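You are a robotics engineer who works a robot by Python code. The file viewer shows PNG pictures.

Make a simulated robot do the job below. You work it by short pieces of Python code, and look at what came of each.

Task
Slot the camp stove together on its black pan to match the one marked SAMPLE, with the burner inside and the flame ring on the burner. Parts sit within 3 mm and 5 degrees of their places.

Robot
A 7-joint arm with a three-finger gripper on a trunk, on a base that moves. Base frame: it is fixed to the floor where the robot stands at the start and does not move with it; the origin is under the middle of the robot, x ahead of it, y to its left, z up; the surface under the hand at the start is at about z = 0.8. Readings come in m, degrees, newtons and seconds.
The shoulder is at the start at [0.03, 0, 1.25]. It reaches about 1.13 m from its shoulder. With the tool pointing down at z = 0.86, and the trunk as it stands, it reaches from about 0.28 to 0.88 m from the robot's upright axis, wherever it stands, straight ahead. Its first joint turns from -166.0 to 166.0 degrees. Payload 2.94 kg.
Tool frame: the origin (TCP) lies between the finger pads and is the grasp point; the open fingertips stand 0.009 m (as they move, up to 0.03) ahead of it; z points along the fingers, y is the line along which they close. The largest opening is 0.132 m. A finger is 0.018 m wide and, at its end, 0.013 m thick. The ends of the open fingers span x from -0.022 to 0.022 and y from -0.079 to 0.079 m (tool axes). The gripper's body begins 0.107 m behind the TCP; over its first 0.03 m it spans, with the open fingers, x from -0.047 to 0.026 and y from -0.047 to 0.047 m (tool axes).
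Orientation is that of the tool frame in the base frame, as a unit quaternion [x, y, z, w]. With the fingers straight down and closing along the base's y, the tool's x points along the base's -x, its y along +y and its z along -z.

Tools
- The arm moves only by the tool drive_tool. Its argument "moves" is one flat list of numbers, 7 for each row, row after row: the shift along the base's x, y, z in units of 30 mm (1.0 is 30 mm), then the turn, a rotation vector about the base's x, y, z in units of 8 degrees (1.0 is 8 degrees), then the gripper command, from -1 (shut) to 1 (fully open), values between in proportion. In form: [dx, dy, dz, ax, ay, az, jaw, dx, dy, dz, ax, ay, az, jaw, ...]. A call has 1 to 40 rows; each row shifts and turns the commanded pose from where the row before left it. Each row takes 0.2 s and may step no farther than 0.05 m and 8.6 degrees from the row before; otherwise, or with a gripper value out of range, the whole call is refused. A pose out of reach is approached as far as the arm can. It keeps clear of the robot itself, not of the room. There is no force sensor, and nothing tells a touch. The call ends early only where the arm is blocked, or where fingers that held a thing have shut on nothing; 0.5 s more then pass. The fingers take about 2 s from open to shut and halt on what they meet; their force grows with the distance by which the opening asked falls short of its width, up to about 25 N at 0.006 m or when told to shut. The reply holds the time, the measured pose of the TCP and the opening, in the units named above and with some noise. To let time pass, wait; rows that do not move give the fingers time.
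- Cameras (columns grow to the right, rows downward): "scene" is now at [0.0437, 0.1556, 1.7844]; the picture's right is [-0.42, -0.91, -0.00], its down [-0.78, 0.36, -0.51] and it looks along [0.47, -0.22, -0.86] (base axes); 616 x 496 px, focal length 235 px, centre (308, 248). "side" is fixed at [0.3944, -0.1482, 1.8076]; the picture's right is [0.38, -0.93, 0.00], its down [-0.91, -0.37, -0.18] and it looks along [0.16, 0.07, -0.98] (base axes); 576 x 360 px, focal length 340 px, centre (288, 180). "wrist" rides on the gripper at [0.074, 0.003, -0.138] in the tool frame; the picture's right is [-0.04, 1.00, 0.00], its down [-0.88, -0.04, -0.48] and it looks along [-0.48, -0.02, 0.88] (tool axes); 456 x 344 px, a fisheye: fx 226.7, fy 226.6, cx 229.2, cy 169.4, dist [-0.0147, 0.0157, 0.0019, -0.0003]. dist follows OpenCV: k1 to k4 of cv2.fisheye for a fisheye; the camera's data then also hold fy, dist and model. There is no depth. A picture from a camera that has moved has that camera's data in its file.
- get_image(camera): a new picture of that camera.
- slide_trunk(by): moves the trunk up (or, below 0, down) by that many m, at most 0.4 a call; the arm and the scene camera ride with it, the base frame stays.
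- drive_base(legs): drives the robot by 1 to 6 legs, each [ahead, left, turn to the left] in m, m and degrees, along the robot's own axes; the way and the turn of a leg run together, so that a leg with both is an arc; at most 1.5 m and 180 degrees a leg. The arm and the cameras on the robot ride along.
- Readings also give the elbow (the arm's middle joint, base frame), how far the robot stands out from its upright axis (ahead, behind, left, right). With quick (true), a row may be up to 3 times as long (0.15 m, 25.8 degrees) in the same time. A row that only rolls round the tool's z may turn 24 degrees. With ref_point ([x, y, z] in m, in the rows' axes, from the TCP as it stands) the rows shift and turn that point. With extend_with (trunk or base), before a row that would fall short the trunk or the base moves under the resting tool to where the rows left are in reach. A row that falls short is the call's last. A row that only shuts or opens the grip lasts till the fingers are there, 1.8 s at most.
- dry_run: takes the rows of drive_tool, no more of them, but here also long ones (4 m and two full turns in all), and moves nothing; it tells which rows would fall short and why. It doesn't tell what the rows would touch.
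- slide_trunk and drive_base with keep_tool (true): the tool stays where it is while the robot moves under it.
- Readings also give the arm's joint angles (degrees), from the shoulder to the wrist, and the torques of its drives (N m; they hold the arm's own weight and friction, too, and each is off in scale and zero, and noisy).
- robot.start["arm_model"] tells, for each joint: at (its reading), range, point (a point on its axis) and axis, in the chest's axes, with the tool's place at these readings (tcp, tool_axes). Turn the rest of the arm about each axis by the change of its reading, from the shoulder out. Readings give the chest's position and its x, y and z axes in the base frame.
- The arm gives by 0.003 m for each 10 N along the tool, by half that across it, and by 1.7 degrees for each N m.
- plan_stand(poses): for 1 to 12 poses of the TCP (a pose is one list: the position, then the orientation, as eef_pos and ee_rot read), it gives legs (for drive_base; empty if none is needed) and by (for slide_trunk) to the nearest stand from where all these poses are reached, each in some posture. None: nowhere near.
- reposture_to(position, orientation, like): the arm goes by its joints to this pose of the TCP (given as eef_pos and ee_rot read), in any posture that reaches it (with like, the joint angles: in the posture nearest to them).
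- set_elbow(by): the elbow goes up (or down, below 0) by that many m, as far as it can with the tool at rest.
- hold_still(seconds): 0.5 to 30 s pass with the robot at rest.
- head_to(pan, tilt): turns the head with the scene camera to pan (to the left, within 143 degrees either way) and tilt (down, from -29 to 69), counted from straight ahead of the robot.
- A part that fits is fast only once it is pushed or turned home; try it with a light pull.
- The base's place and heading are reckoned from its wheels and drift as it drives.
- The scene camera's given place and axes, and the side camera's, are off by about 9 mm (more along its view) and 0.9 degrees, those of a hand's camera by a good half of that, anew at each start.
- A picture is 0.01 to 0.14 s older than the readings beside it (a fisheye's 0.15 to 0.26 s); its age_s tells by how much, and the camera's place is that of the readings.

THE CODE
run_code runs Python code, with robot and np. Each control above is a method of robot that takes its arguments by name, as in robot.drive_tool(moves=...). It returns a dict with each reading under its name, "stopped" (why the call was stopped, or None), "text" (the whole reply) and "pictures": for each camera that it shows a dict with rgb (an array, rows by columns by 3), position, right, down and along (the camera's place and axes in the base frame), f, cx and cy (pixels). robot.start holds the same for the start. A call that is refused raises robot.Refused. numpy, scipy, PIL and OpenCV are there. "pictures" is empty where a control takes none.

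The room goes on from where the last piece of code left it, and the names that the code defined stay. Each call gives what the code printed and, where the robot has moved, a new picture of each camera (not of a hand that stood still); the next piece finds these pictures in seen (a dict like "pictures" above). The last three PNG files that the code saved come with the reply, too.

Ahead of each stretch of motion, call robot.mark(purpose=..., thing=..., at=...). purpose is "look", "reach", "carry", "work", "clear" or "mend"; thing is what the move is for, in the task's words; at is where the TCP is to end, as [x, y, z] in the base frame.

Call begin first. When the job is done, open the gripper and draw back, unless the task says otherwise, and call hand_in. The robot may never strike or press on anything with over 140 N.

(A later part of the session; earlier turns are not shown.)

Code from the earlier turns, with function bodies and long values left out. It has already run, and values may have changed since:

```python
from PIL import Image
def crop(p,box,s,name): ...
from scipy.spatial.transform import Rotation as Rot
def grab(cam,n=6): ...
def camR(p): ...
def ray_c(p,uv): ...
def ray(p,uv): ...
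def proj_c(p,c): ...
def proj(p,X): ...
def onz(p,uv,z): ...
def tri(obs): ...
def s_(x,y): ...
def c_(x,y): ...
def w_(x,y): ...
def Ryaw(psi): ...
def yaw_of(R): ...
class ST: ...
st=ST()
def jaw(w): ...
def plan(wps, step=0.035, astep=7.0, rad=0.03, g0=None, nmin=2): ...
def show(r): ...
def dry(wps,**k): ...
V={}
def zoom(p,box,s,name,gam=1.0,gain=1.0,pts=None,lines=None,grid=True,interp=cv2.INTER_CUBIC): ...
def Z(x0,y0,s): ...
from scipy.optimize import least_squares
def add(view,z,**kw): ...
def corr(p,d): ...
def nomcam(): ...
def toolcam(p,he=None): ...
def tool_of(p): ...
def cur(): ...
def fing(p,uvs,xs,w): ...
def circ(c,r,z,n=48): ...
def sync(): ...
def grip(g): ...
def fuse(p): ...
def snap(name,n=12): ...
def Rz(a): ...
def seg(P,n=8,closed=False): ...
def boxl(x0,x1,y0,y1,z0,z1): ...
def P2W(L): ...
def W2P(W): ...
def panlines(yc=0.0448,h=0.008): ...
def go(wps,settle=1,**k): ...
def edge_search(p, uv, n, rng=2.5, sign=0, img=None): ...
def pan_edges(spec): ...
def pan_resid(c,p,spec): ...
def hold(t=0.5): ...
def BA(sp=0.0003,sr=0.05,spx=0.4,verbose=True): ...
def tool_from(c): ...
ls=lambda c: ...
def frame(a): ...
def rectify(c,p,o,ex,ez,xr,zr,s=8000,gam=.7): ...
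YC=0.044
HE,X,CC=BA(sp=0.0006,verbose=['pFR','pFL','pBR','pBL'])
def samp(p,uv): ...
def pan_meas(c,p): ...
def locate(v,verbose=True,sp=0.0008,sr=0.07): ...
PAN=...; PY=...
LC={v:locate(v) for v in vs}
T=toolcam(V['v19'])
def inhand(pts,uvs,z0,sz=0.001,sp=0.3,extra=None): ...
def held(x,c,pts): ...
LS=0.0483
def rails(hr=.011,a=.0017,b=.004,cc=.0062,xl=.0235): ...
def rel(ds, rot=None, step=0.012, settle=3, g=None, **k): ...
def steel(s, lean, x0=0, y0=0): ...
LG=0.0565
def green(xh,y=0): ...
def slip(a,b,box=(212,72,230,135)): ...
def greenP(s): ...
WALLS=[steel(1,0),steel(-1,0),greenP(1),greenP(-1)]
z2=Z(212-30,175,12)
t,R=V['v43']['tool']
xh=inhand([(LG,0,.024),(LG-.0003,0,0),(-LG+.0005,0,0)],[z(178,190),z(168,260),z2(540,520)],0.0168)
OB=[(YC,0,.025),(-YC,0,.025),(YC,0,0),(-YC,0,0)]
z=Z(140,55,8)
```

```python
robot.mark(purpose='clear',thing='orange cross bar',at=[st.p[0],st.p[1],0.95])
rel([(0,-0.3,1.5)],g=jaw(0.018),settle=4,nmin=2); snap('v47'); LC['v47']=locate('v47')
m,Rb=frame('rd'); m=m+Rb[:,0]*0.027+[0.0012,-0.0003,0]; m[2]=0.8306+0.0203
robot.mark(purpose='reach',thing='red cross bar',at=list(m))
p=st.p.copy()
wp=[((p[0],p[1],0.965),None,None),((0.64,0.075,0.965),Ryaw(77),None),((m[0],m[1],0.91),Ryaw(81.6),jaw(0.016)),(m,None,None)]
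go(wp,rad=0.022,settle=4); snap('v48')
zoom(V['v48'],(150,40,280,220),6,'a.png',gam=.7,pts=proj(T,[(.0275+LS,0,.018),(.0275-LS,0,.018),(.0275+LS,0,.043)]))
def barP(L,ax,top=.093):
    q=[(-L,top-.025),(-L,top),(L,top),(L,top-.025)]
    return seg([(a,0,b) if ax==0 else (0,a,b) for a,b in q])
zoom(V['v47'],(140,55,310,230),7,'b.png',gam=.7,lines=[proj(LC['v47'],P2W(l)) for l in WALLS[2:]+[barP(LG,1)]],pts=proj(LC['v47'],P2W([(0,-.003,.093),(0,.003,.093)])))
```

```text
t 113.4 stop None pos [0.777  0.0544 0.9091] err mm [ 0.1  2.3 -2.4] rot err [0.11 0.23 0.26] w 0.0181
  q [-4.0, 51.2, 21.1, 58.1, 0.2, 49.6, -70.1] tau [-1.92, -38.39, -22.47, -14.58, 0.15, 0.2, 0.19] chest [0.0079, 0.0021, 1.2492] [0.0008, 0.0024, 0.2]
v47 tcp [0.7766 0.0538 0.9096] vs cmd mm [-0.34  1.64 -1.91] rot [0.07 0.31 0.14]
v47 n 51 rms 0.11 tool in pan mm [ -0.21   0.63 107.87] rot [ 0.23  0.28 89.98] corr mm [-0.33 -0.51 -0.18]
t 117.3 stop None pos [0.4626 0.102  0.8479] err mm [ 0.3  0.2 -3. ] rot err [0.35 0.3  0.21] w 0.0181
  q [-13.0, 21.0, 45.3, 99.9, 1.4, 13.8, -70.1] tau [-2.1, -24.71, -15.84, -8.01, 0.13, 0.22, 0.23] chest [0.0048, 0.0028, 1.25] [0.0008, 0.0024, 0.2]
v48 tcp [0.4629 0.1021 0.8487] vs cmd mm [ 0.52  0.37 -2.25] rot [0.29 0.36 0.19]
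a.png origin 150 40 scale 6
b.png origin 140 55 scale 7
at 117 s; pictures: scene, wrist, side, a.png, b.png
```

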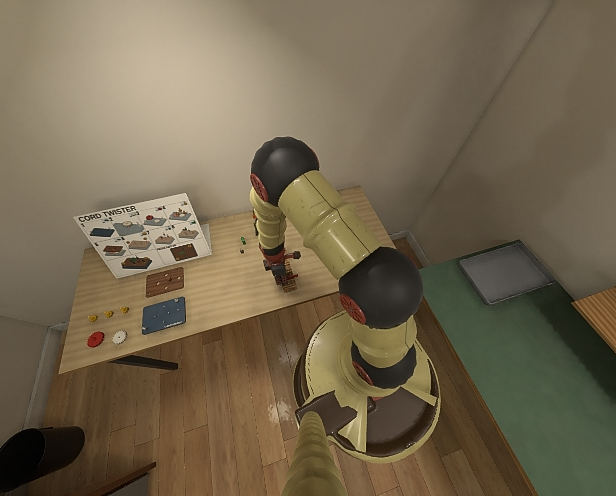

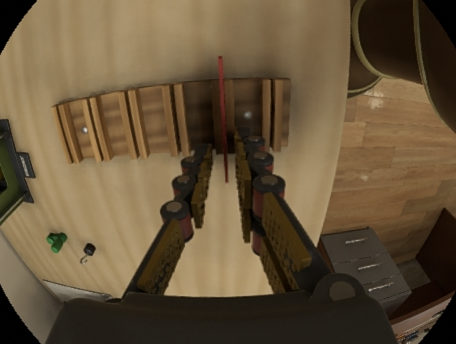

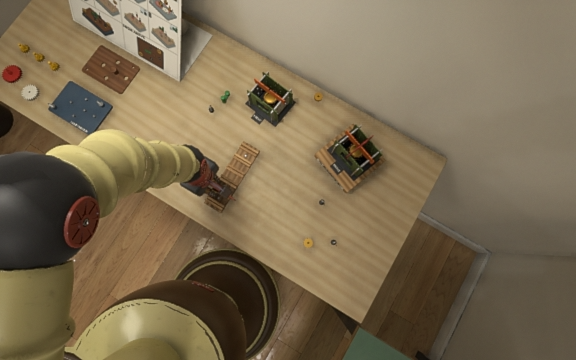

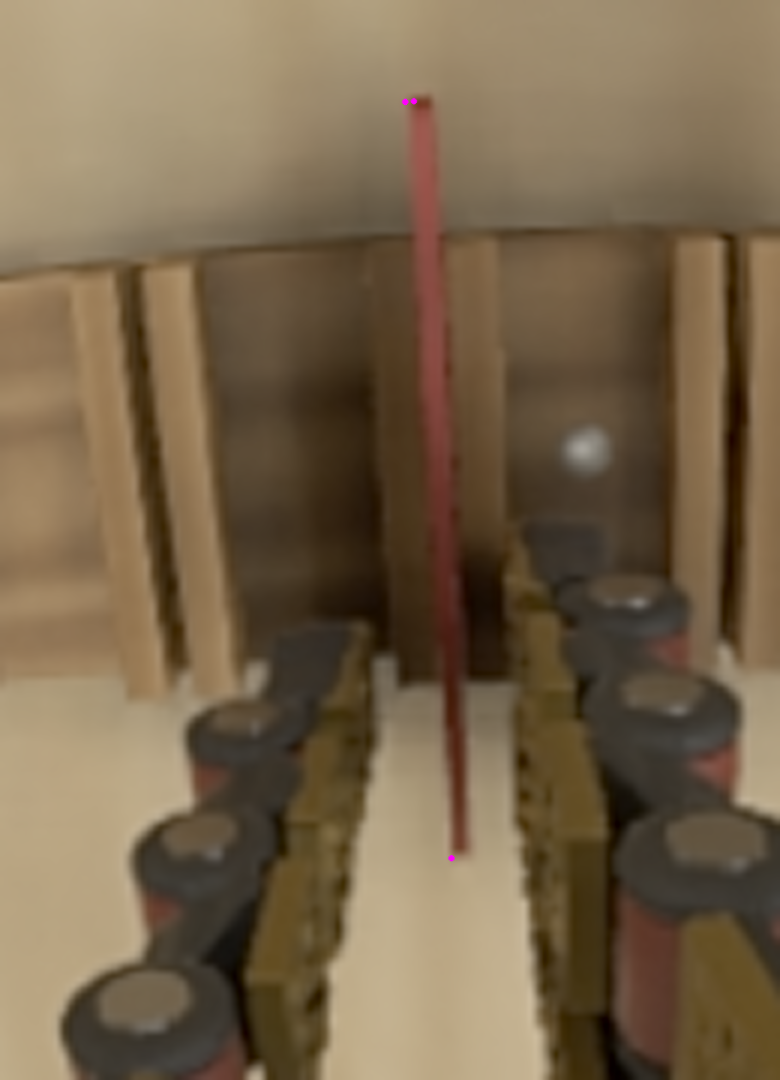

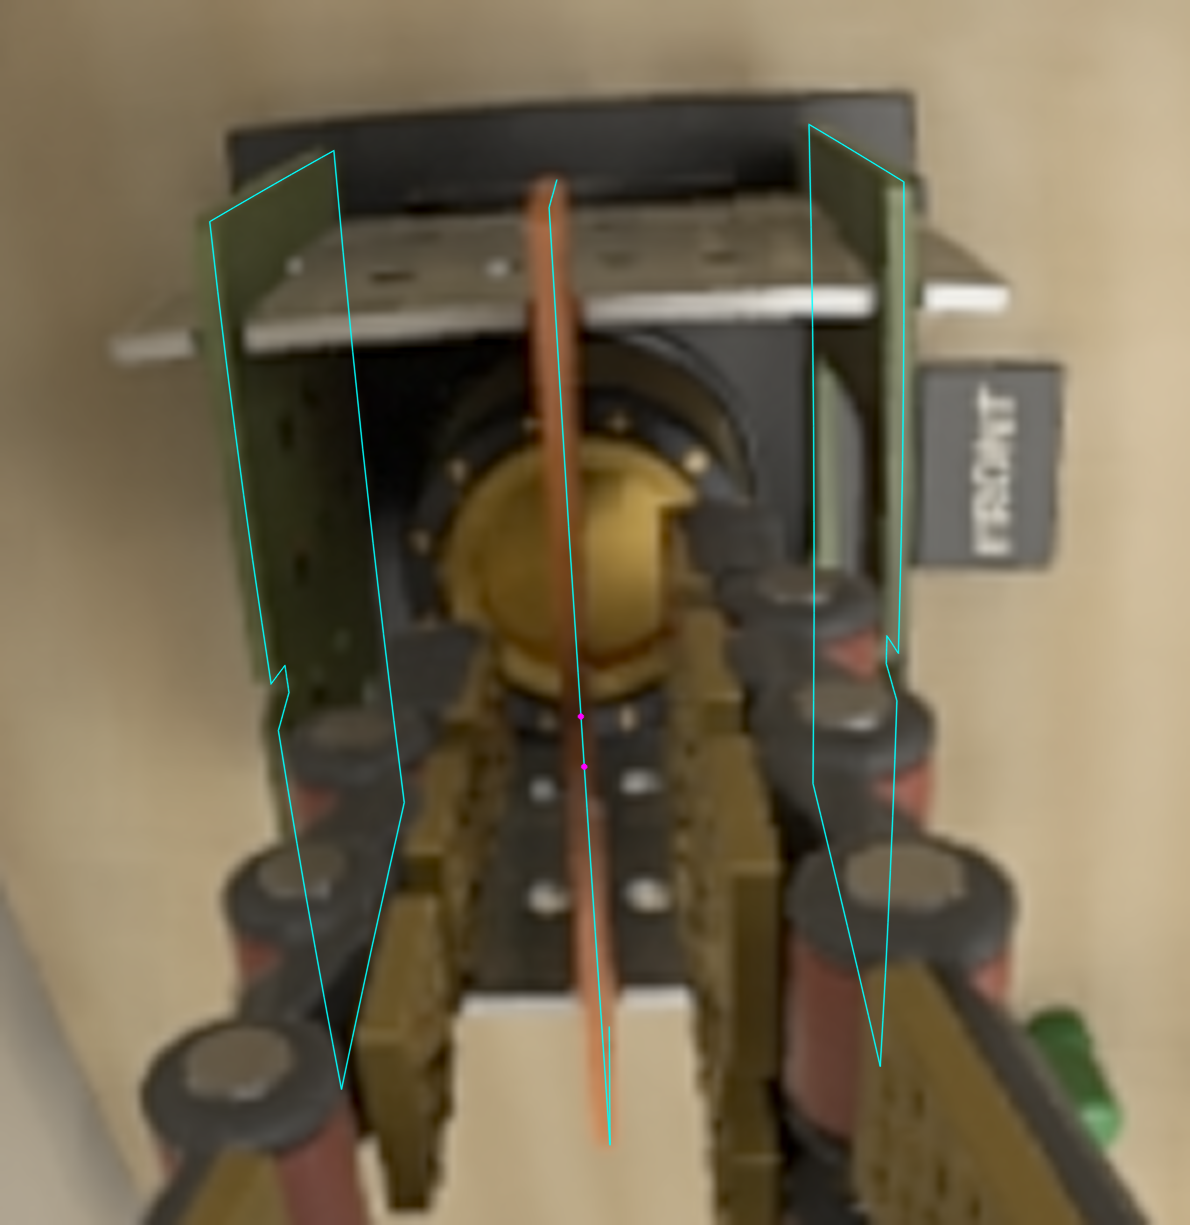

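```python
go([(st.p+st.R@[0,0.0012,-0.0002],None,jaw(0.013)),],nmin=2,settle=0)
grip(-1); snap('v49')
tg=P2W([0.0275+0.0015,0.0,0])[0]
robot.mark(purpose='carry',thing='red cross bar',at=[tg[0],tg[1],0.912])
p=st.p.copy()
wp=[((p[0],p[1],0.90),None,None),((0.63,0.075,0.975),Ryaw(30),None),((tg[0],tg[1],0.975),Ryaw(PY-.2),None),((tg[0],tg[1],0.9445),None,None)]
dry(wp); go(wp,rad=0.025,settle=3); snap('v50',20); LC['v50']=locate('v50')
zoom(V['v50'],(130,30,320,200),7,'b.png',gam=.7,lines=[proj(LC['v50'],P2W(l)) for l in WALLS[2:]+[barP(LG,1)]])
Image.fromarray(np.hstack([zoom(V[v],b,12,None,gam=.6) for v in('v49','v50') for b in((205,45,235,105),(210,140,240,200))])).save('c.png')
```

```text
t 118.1 stop None pos [0.4608 0.1025 0.8517] err mm [-0.3  0.6  0.6] rot err [0.19 0.31 0.05] w 0.0131
  q [-13.1, 20.8, 45.3, 100.0, 1.0, 13.9, -69.6] tau [-2.16, -23.3, -15.69, -8.27, 0.13, 0.28, 0.24] chest [0.0047, 0.0027, 1.25] [0.0008, 0.0024, 0.2]
t 118.9 stop None pos [0.4604 0.1029 0.8522] err mm [-0.7  1.   1.1] rot err [-0.16  0.01 -0.04] w 0.0024
  q [-13.4, 21.8, 43.5, 101.5, -0.4, 13.0, -68.0] tau [-1.8, -23.24, -15.37, -8.33, 0.25, 0.1, 0.19] chest [0.0045, 0.0028, 1.25] [0.0008, 0.0024, 0.2]
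v49 tcp [0.4604 0.1029 0.8512] vs cmd mm [-0.72  0.93  0.08] rot [-0.15  0.11  0.05]
19 every row is in reach
t 123.6 stop None pos [0.8047 0.0458 0.9424] err mm [ 0.7  1.  -2.1] rot err [ 0.19 -0.26  0.17] w 0.0024
  q [-3.2, 53.3, 17.1, 54.4, 0.3, 54.4, 19.0] tau [-1.64, -39.26, -23.17, -14.9, 0.13, 0.07, 0.3] chest [0.0098, 0.002, 1.2498] [0.0008, 0.0024, 0.2]
v50 tcp [0.8045 0.0453 0.9428] vs cmd mm [ 0.44  0.54 -1.7 ] rot [ 0.26 -0.27  0.11]
v50 n 43 rms 0.21 tool in pan mm [ 30.24   1.54 141.11] rot [ 0.35 -0.21 -0.1 ] corr mm [ 0.97  0.9  -0.14]
b.png origin 130 30 scale 7
at 124 s; pictures: scene, wrist, side, b.png, c.png
```

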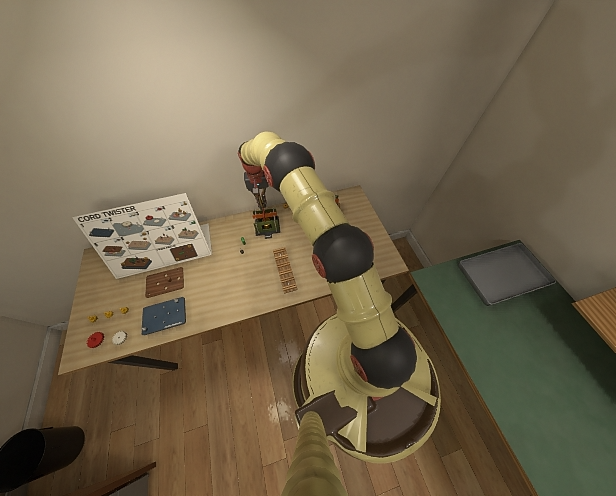

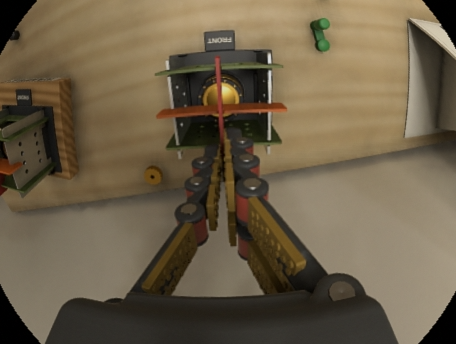

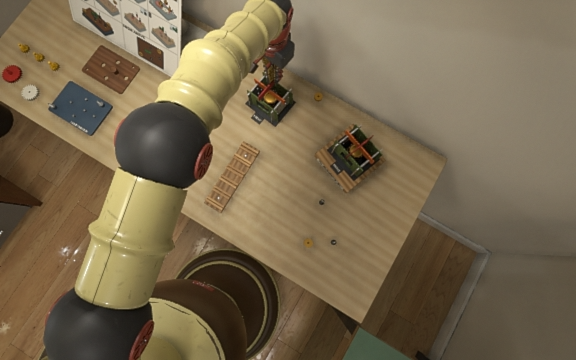

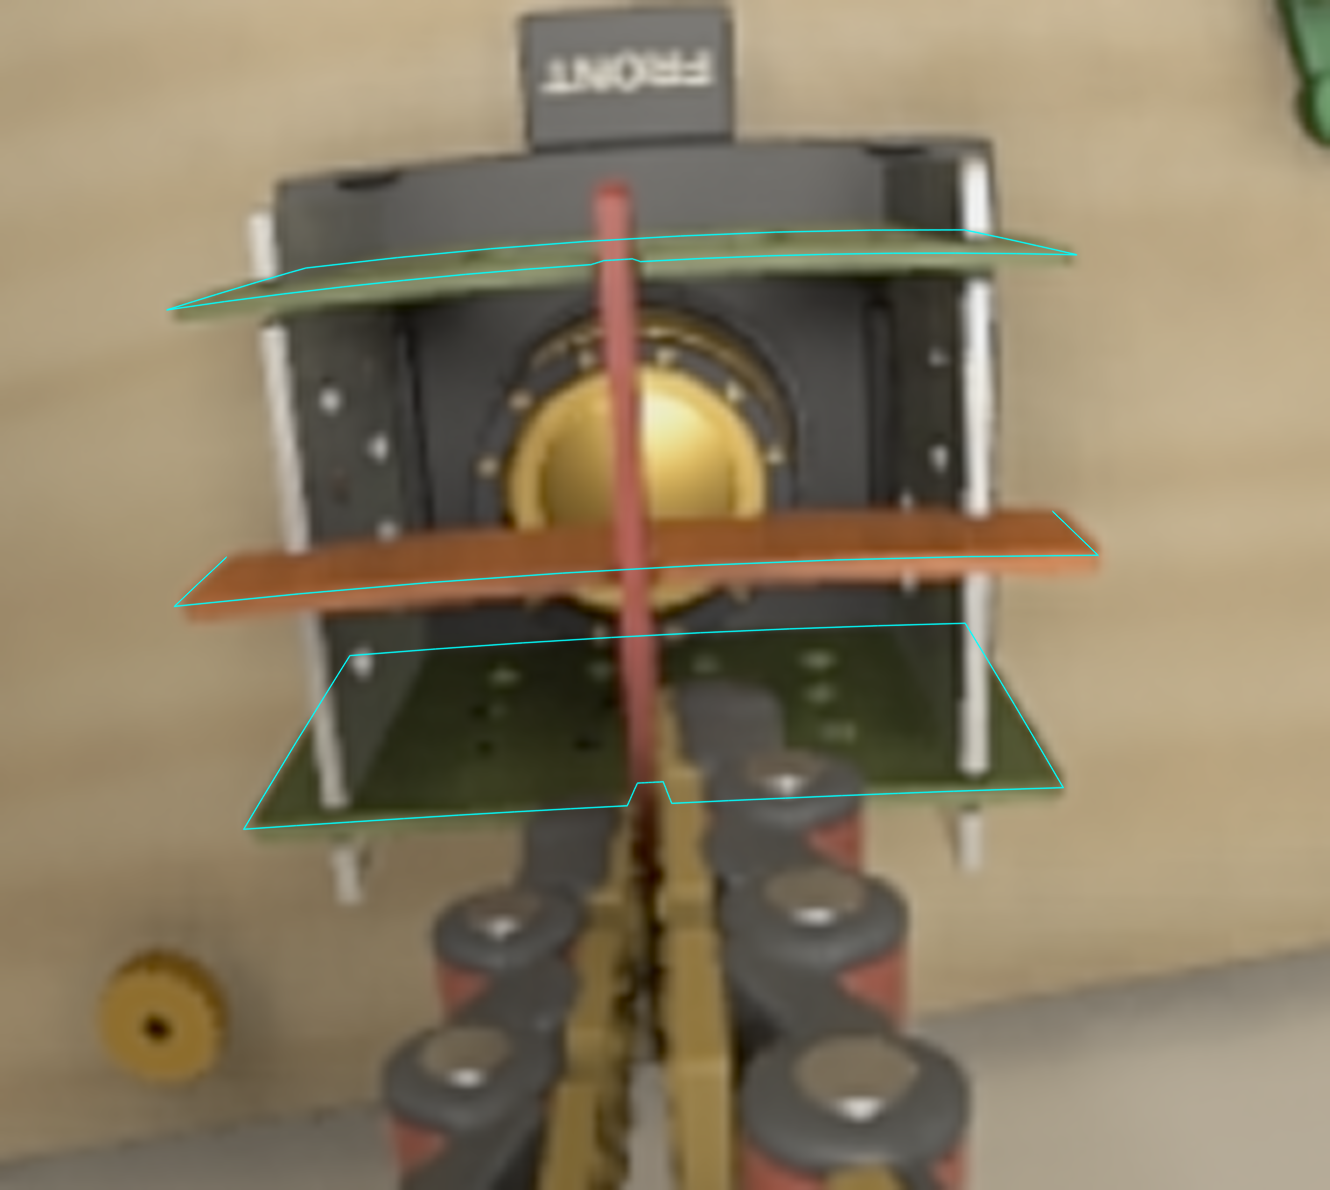

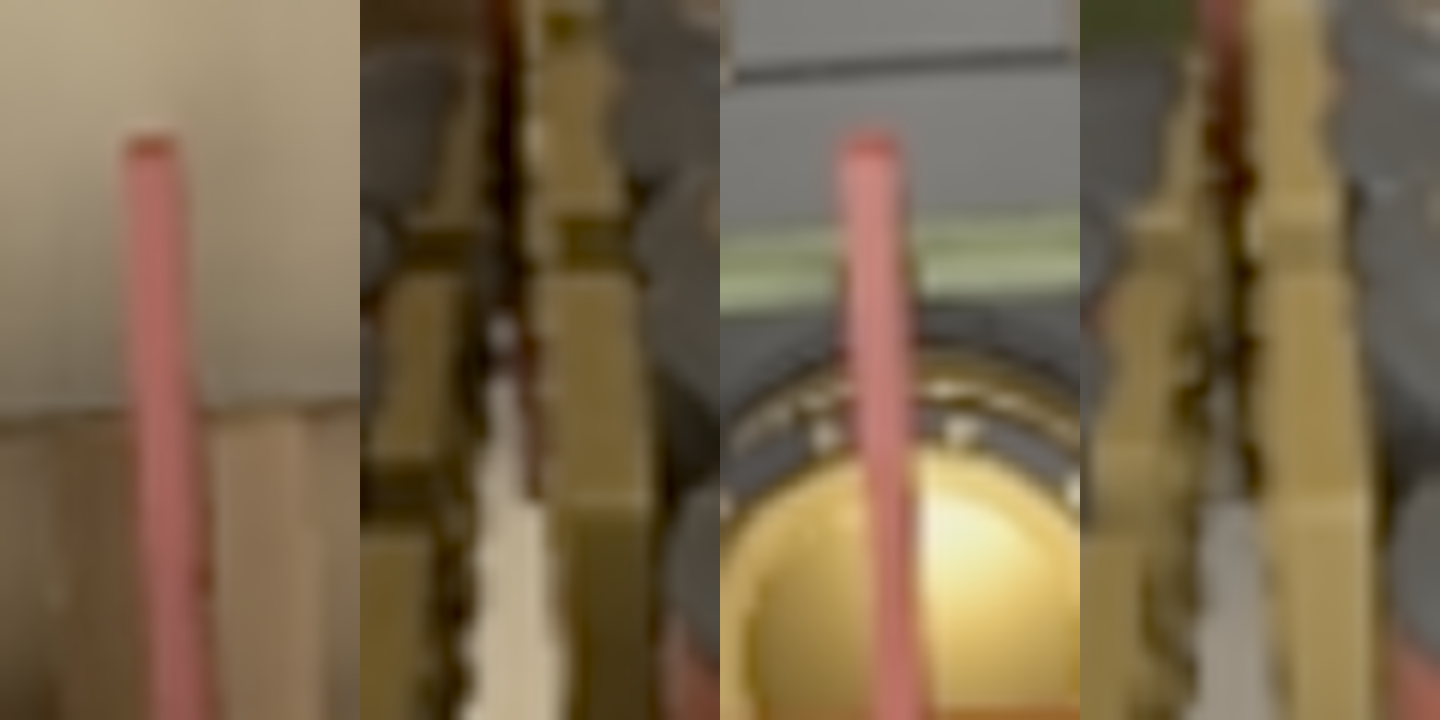

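```python
z=Z(205,45,12); z2=Z(210-30,140,12)
t,R=V['v49']['tool']; print([np.round(R.T@(X[k]-t)*1e3,2) for k in('rdR','rdL')],np.degrees(R[2,:2]))
xh=inhand([(LS,0,0.001),(-LS+.0005,0,0)],[z(151,133),z2(541,497)],0.0203); xh[3]=np.radians(.5)
RB=[(.036,0,.025),(0,0,.025),(-.036,0,.025),(0,0,0)]
print(held(xh,LC['v50'],RB))
z=Z(130,30,7)
for nm,q,h in(('orange ends',[(179,615),(1100,563)],.093),('front ends',[(170,314),(1078,256)],.08),('back ends',[(245,835),(1065,794)],.08),('front notch',[(593,274),(643,269)],.08)):
    w=W2P(onz(LC['v50'],[z(*a) for a in q],PAN[2]+h))*1e3; print(nm,np.round(w,1).tolist(),np.round(w.mean(0),2))
```

```text
[array([76.55, -0.66, 20.46]), array([-21.3 ,  -0.91,  21.67])] [0.169  0.0879]
in hand mm [28.09 -0.04 20.3 ] deg [180.17   0.     3.18] res px [0.0, 0.0, 0.0, -0.0]
[[-33.63   3.67  95.58]
 [  2.31   1.61  95.71]
 [ 38.25  -0.45  95.84]
 [  2.23   1.67 120.71]]
orange ends [[1.2, -56.0, 93.0], [1.1, 56.8, 93.0]] [ 1.14  0.42 93.  ]
front ends [[-35.3, -56.1, 80.0], [-35.8, 56.7, 80.0]] [-35.56   0.32  80.  ]
back ends [[37.0, -56.4, 80.0], [37.0, 56.9, 80.0]] [36.99  0.23 80.  ]
front notch [[-34.7, -2.8, 80.0], [-35.0, 3.3, 80.0]] [-34.87   0.26  80.  ]
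at 124 s; pictures: none, as the robot has not moved
```

```python
z=Z(205,45,12); z2=Z(210-30,140,12)
pts=np.array([(LS,0,0.001),(-LS+.0005,0,0)]); uvs=np.array([z(151,133),z2(541,497)])
f=lambda x:np.r_[((proj(T,Rot.from_rotvec(x[3:]).apply(pts)+x[:3])-uvs)/.35).ravel(),(x[2]-.0203)/.001,x[4]/np.radians(.3),(x[3]-np.radians(.5))/np.radians(.1)]
xh=least_squares(f,[0.028,0,.02,0,0,0],x_scale=1e-3).x; print(xh[:3]*1e3,np.degrees(xh[3:]))
print(held(xh,LC['v50'],RB))
zoom(V['v50'],(200,50,245,145),12,'a.png',gam=.7,lines=[proj(T,Rot.from_rotvec(xh[3:]).apply(seg([(LS,y,0),(-LS,y,0)]))+xh[:3]) for y in(-.0015,.0015)])
```

```text
[27.9881 -0.0273 19.2041] [ 0.5    -0.0786  0.0351]
[[-33.55   1.7   96.63]
 [  2.45   1.61  96.81]
 [ 38.45   1.53  96.99]
 [  2.32   1.68 121.81]]
a.png origin 200 50 scale 12
at 124 s; pictures: a.png
```

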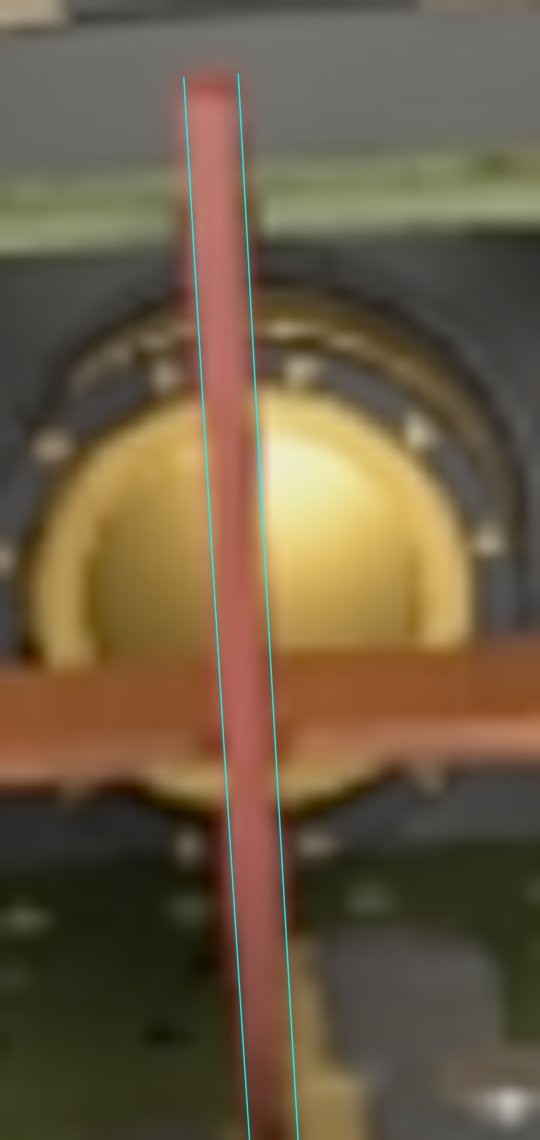

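```python
rel([(-1.7,-1.3,-2),(-1.7,-1.3,-13.5)],step=0.006); snap('v51'); LC['v51']=locate('v51'); print(held(xh,LC['v51'],RB))
zoom(V['v51'],(130,30,320,200),7,'b.png',gam=.7,lines=[proj(LC['v51'],P2W(l)) for l in WALLS[2:]+[barP(LG,1)]])
Image.fromarray(np.hstack([zoom(V[v],(200,50,245,145),12,None,gam=.7) for v in('v50','v51')])).save('a.png')
```

```text
t 125.4 stop None pos [0.8021 0.0434 0.9288] err mm [ 0.1 -0.6 -2.2] rot err [ 0.19 -0.26  0.17] w 0.0024
  q [-3.1, 53.8, 17.7, 54.7, 0.3, 53.2, 19.0] tau [-2.62, -38.63, -22.64, -15.88, 0.27, 0.15, 0.2] chest [0.0097, 0.002, 1.2498] [0.0008, 0.0024, 0.2]
v51 tcp [0.802  0.0437 0.9288] vs cmd mm [-0.05 -0.27 -2.2 ] rot [ 0.19 -0.25  0.14]
v51 n 37 rms 0.37 tool in pan mm [ 27.4    0.37 127.49] rot [ 0.28 -0.18 -0.06] corr mm [0.07 1.94 0.23]
[[-36.42   0.43  83.04]
 [ -0.42   0.37  83.2 ]
 [ 35.58   0.31  83.36]
 [ -0.53   0.46 108.2 ]]
b.png origin 130 30 scale 7
at 125 s; pictures: scene, wrist, side, b.png, a.png
```

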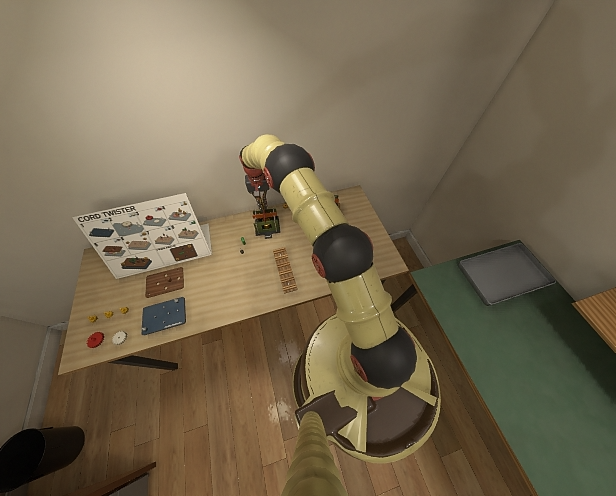

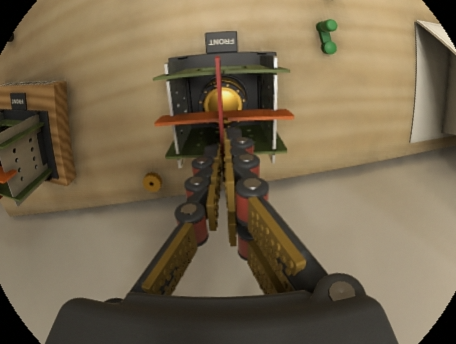

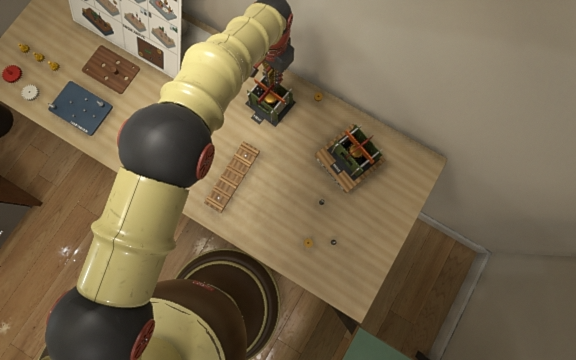

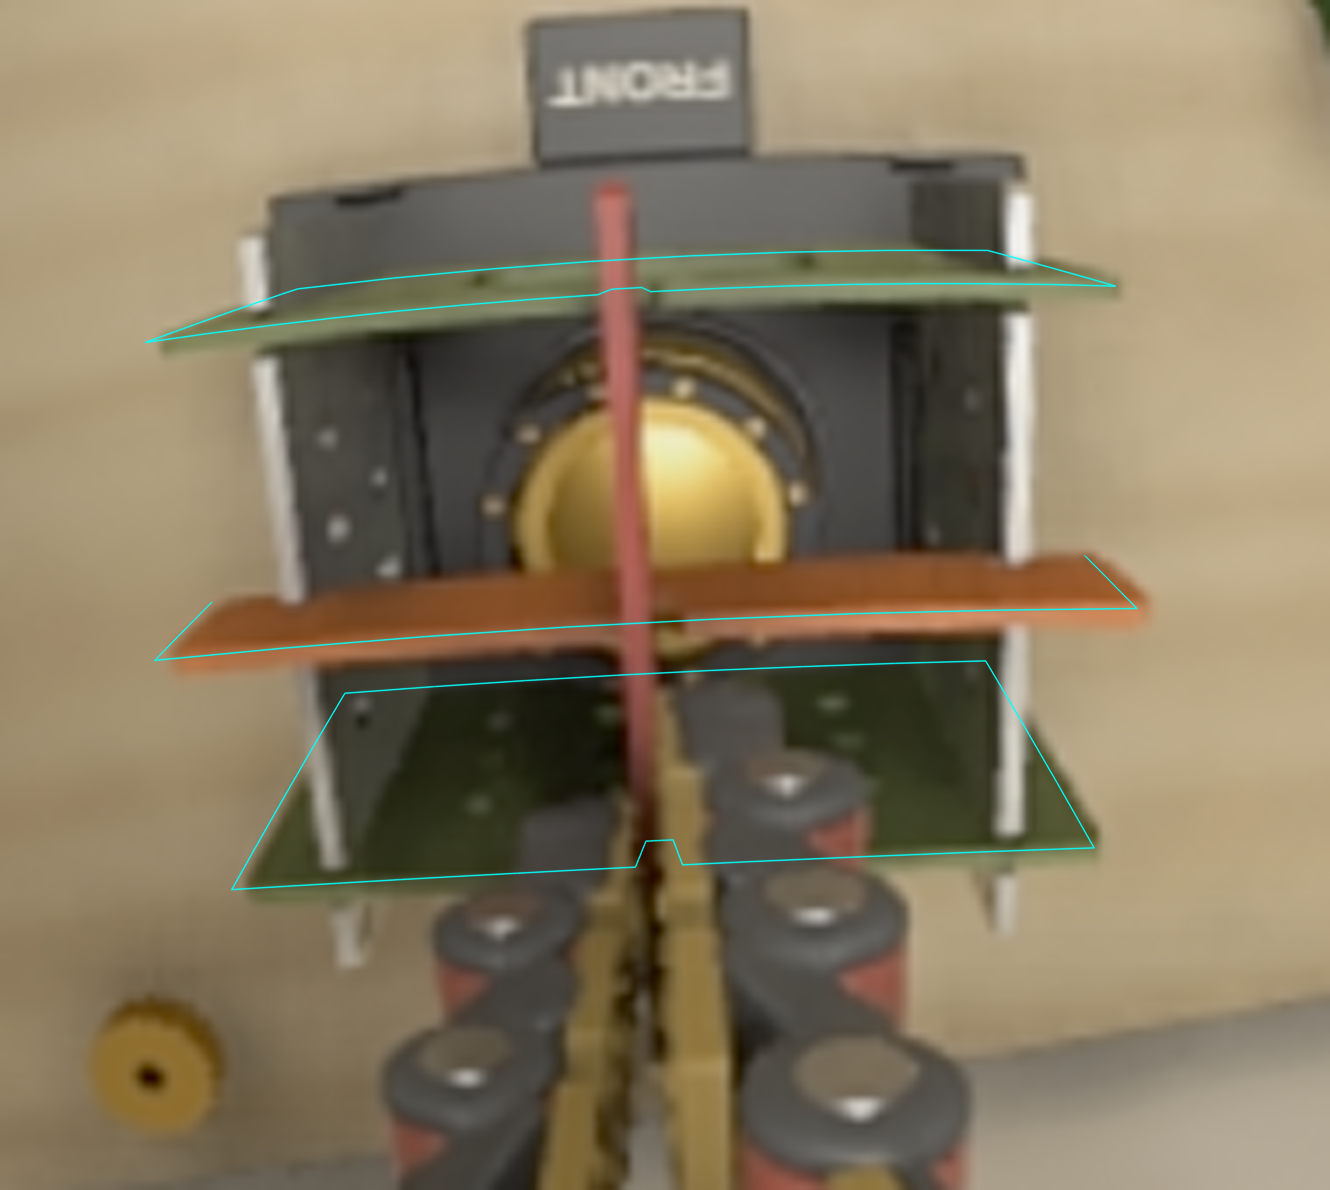

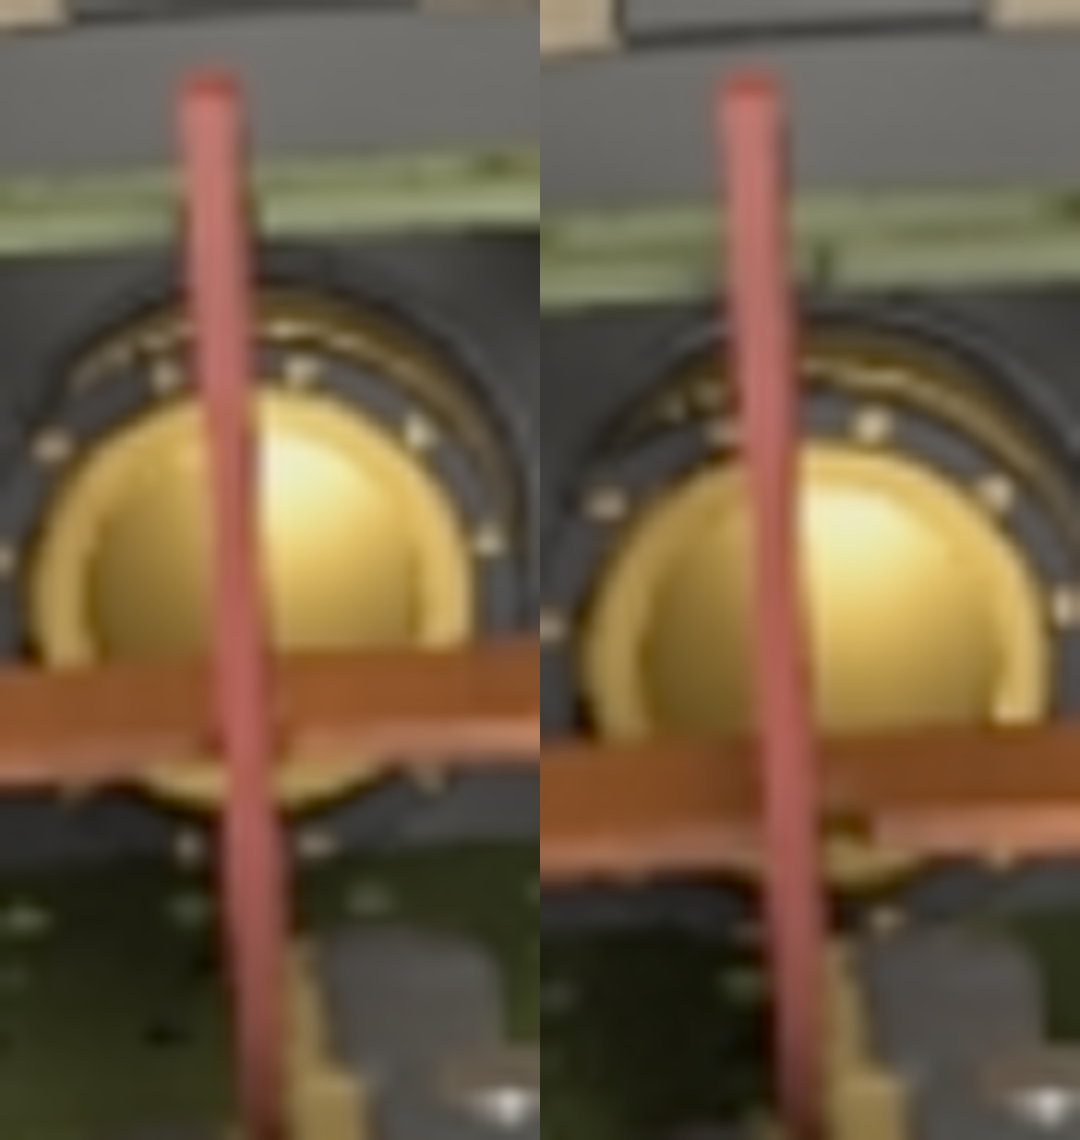

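```python
z=Z(130,30,7)
for nm,q,h in(('orange ends',[(166,669),(1150,615)],.093),('front ends',[(157,347),(1122,289)],.08),('back ends',[(242,896),(1102,855)],.08),('front notch',[(606,303),(659,299)],.08),('steel tops',[(280,480),(1019,440)],.08)):
    w=W2P(onz(LC['v51'],[z(*a) for a in q],PAN[2]+h))*1e3; print(nm,np.round(w,1).tolist(),np.round(w.mean(0),2))
print('tab',np.round(W2P(onz(LC['v51'],[z(531,90),z(750,80)],PAN[2]-.001))*1e3,1).tolist(),np.round(W2P(onz(LC['v50'],[z(523,80),z(733,70)],PAN[2]-.001))*1e3,1).tolist())
```

```text
orange ends [[1.2, -55.2, 93.0], [0.8, 58.2, 93.0]] [ 1.05  1.47 93.  ]
front ends [[-35.2, -55.1, 80.0], [-35.6, 57.4, 80.0]] [-35.39   1.13  80.  ]
back ends [[37.1, -55.2, 80.0], [37.1, 57.7, 80.0]] [37.11  1.26 80.  ]
front notch [[-34.9, -2.1, 80.0], [-35.0, 3.9, 80.0]] [-34.97   0.93  80.  ]
steel tops [[-17.2, -42.0, 80.0], [-17.3, 45.1, 80.0]] [-17.24   1.58  80.  ]
tab [[-65.4, -15.8, -1.0], [-65.0, 19.0, -1.0]] [[-65.2, -16.8, -1.0], [-64.8, 18.3, -1.0]]
at 125 s; pictures: none, as the robot has not moved
```

```python
rel([(1.0,0.8,-1),(1.0,0.8,-15.5)],step=0.005); snap('v52'); LC['v52']=locate('v52'); print(held(xh,LC['v52'],RB))
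zoom(V['v52'],(130,30,320,200),7,'b.png',gam=.7,lines=[proj(LC['v52'],P2W(l)) for l in WALLS[2:]+[barP(LG,1)]])
Image.fromarray(np.hstack([zoom(V[v],(200,50,245,190),9,None,gam=.6) for v in('v51','v52')])).save('a.png')
```

```text
t 127.3 stop None pos [0.8037 0.0458 0.9147] err mm [ 0.5  1.3 -0.8] rot err [ 0.34 -0.05  0.17] w 0.0024
  q [-3.2, 55.5, 17.6, 53.5, 0.4, 52.9, 18.9] tau [-2.28, -37.45, -22.69, -15.11, 0.3, 0.02, 0.22] chest [0.0095, 0.0019, 1.2498] [0.0008, 0.0024, 0.2]
v52 tcp [0.8035 0.0453 0.9144] vs cmd mm [ 0.23  0.79 -1.13] rot [ 0.32 -0.05  0.12]
v52 n 30 rms 0.37 tool in pan mm [ 28.81   4.   111.71] rot [ 0.35  0.04 -0.07] corr mm [ 0.51  3.68 -1.12]
[[-35.17   4.12  67.51]
 [  0.83   4.06  67.53]
 [ 36.83   4.    67.55]
 [  0.81   4.12  92.53]]
b.png origin 130 30 scale 7
at 127 s; pictures: scene, wrist, side, b.png, a.png
```

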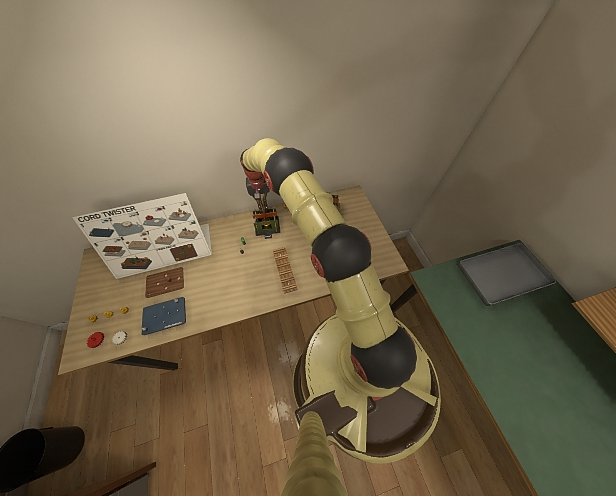

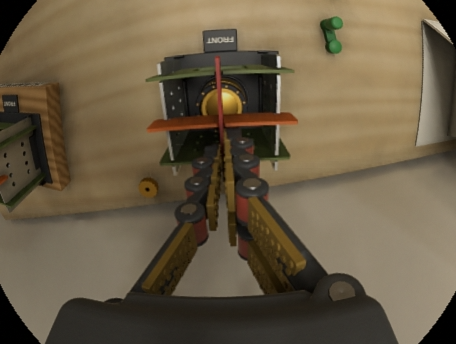

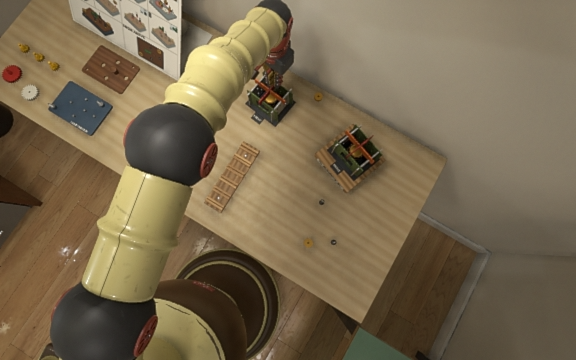

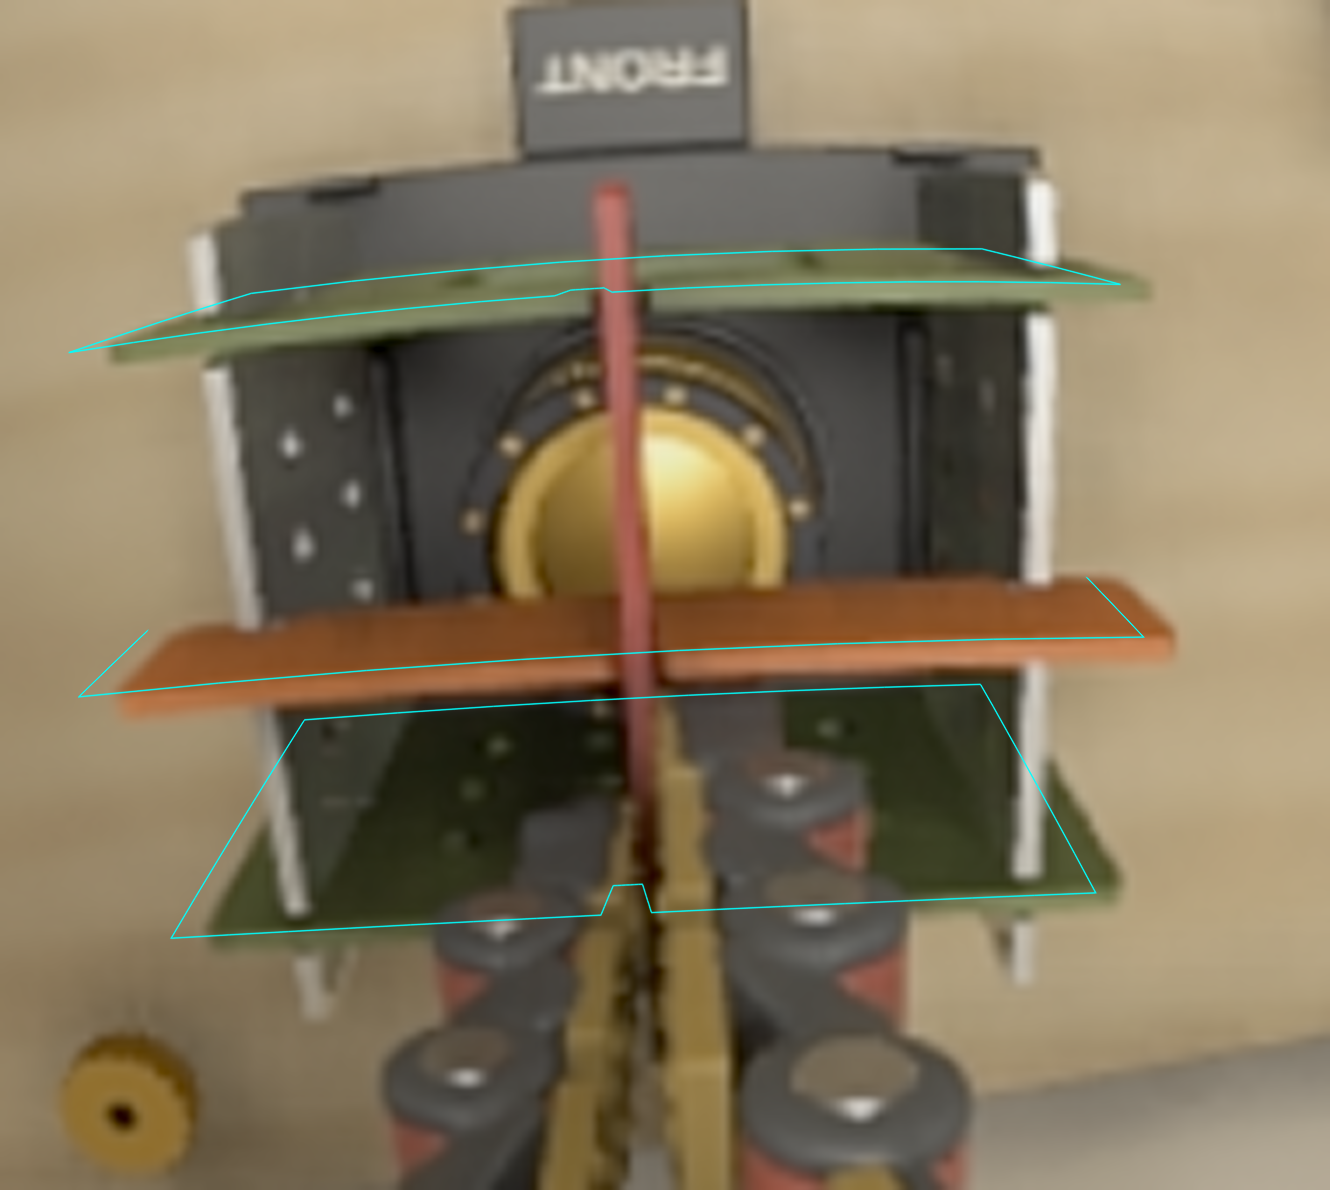

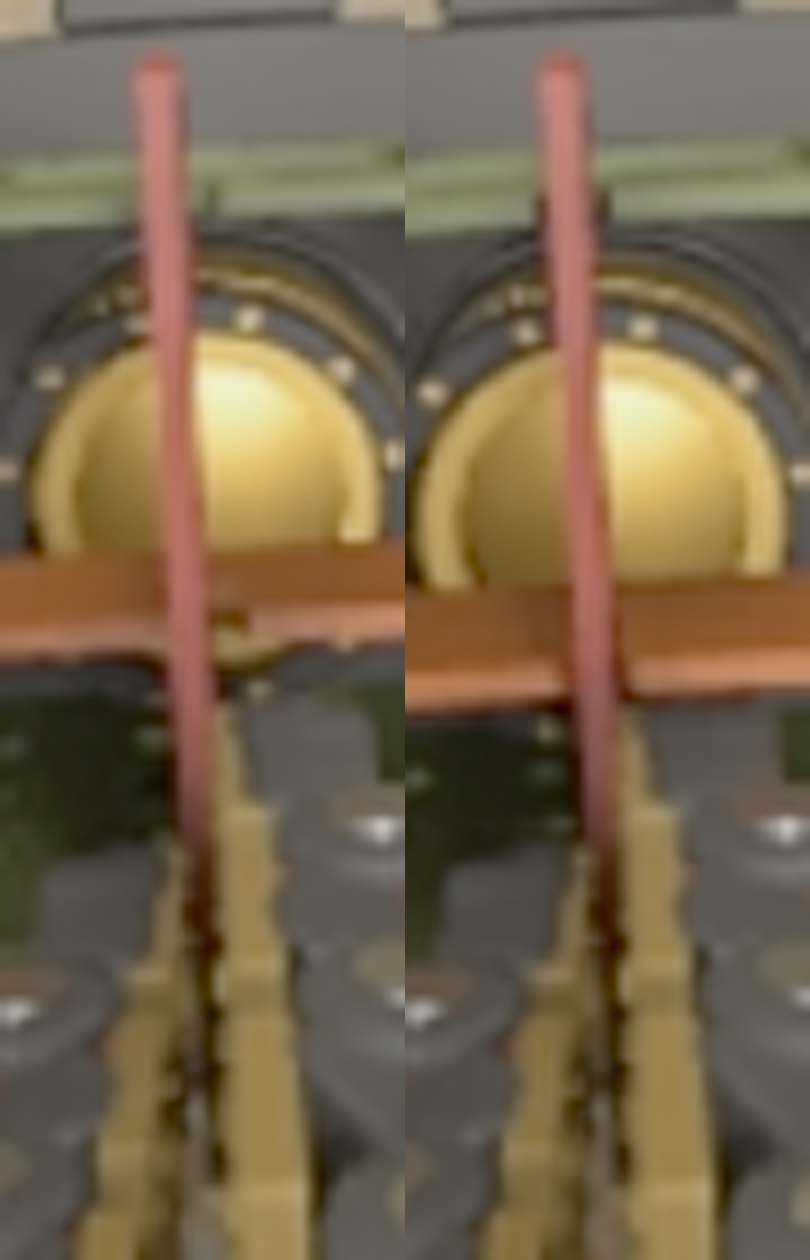

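```python
rel([(0,0,-1.3)],step=0.004,settle=2); snap('v53'); print(held(xh,corr(V['v53'],HE),RB))
robot.mark(purpose='clear',thing='red cross bar',at=[st.p[0],st.p[1],0.96])
rel([(0,0,1.3)],g=jaw(0.020),settle=4,nmin=2); snap('v54')
c=corr(V['v54'],HE)
zoom(V['v54'],(130,25,320,205),7,'b.png',gam=.7,lines=[proj(c,P2W(l)) for l in WALLS[2:]+[barP(LG,1),barP(LS,0)]])
```

```text
t 128.2 stop None pos [0.8032 0.0456 0.9146] err mm [-0.   1.1  0.4] rot err [ 0.42 -0.29  0.06] w 0.0024
  q [-3.1, 55.5, 17.7, 53.6, 0.5, 52.7, 18.9] tau [-1.31, -35.72, -20.79, -14.69, -0.1, 0.13, 0.16] chest [0.009, 0.0016, 1.2484] [0.0008, 0.0024, 0.2]
v53 tcp [0.8032 0.0448 0.9147] vs cmd mm [-0.05  0.38  0.52] rot [ 0.43 -0.24  0.07]
[[-35.73   0.15  68.81]
 [  0.27   0.05  68.92]
 [ 36.27  -0.06  69.04]
 [  0.19   0.05  93.92]]
t 130.6 stop None pos [0.8029 0.0445 0.9129] err mm [-0.3  0.  -2.6] rot err [ 0.23 -0.03  0.06] w 0.0201
  q [-3.1, 55.5, 17.7, 53.6, 0.3, 52.8, 19.0] tau [-1.65, -40.01, -22.56, -15.09, 0.25, 0.12, 0.25] chest [0.0085, 0.0019, 1.2497] [0.0008, 0.0024, 0.2]
v54 tcp [0.8035 0.0445 0.9135] vs cmd mm [ 0.26  0.07 -2.01] rot [ 0.25 -0.01  0.05]
b.png origin 130 25 scale 7
at 131 s; pictures: scene, wrist, side, b.png
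```

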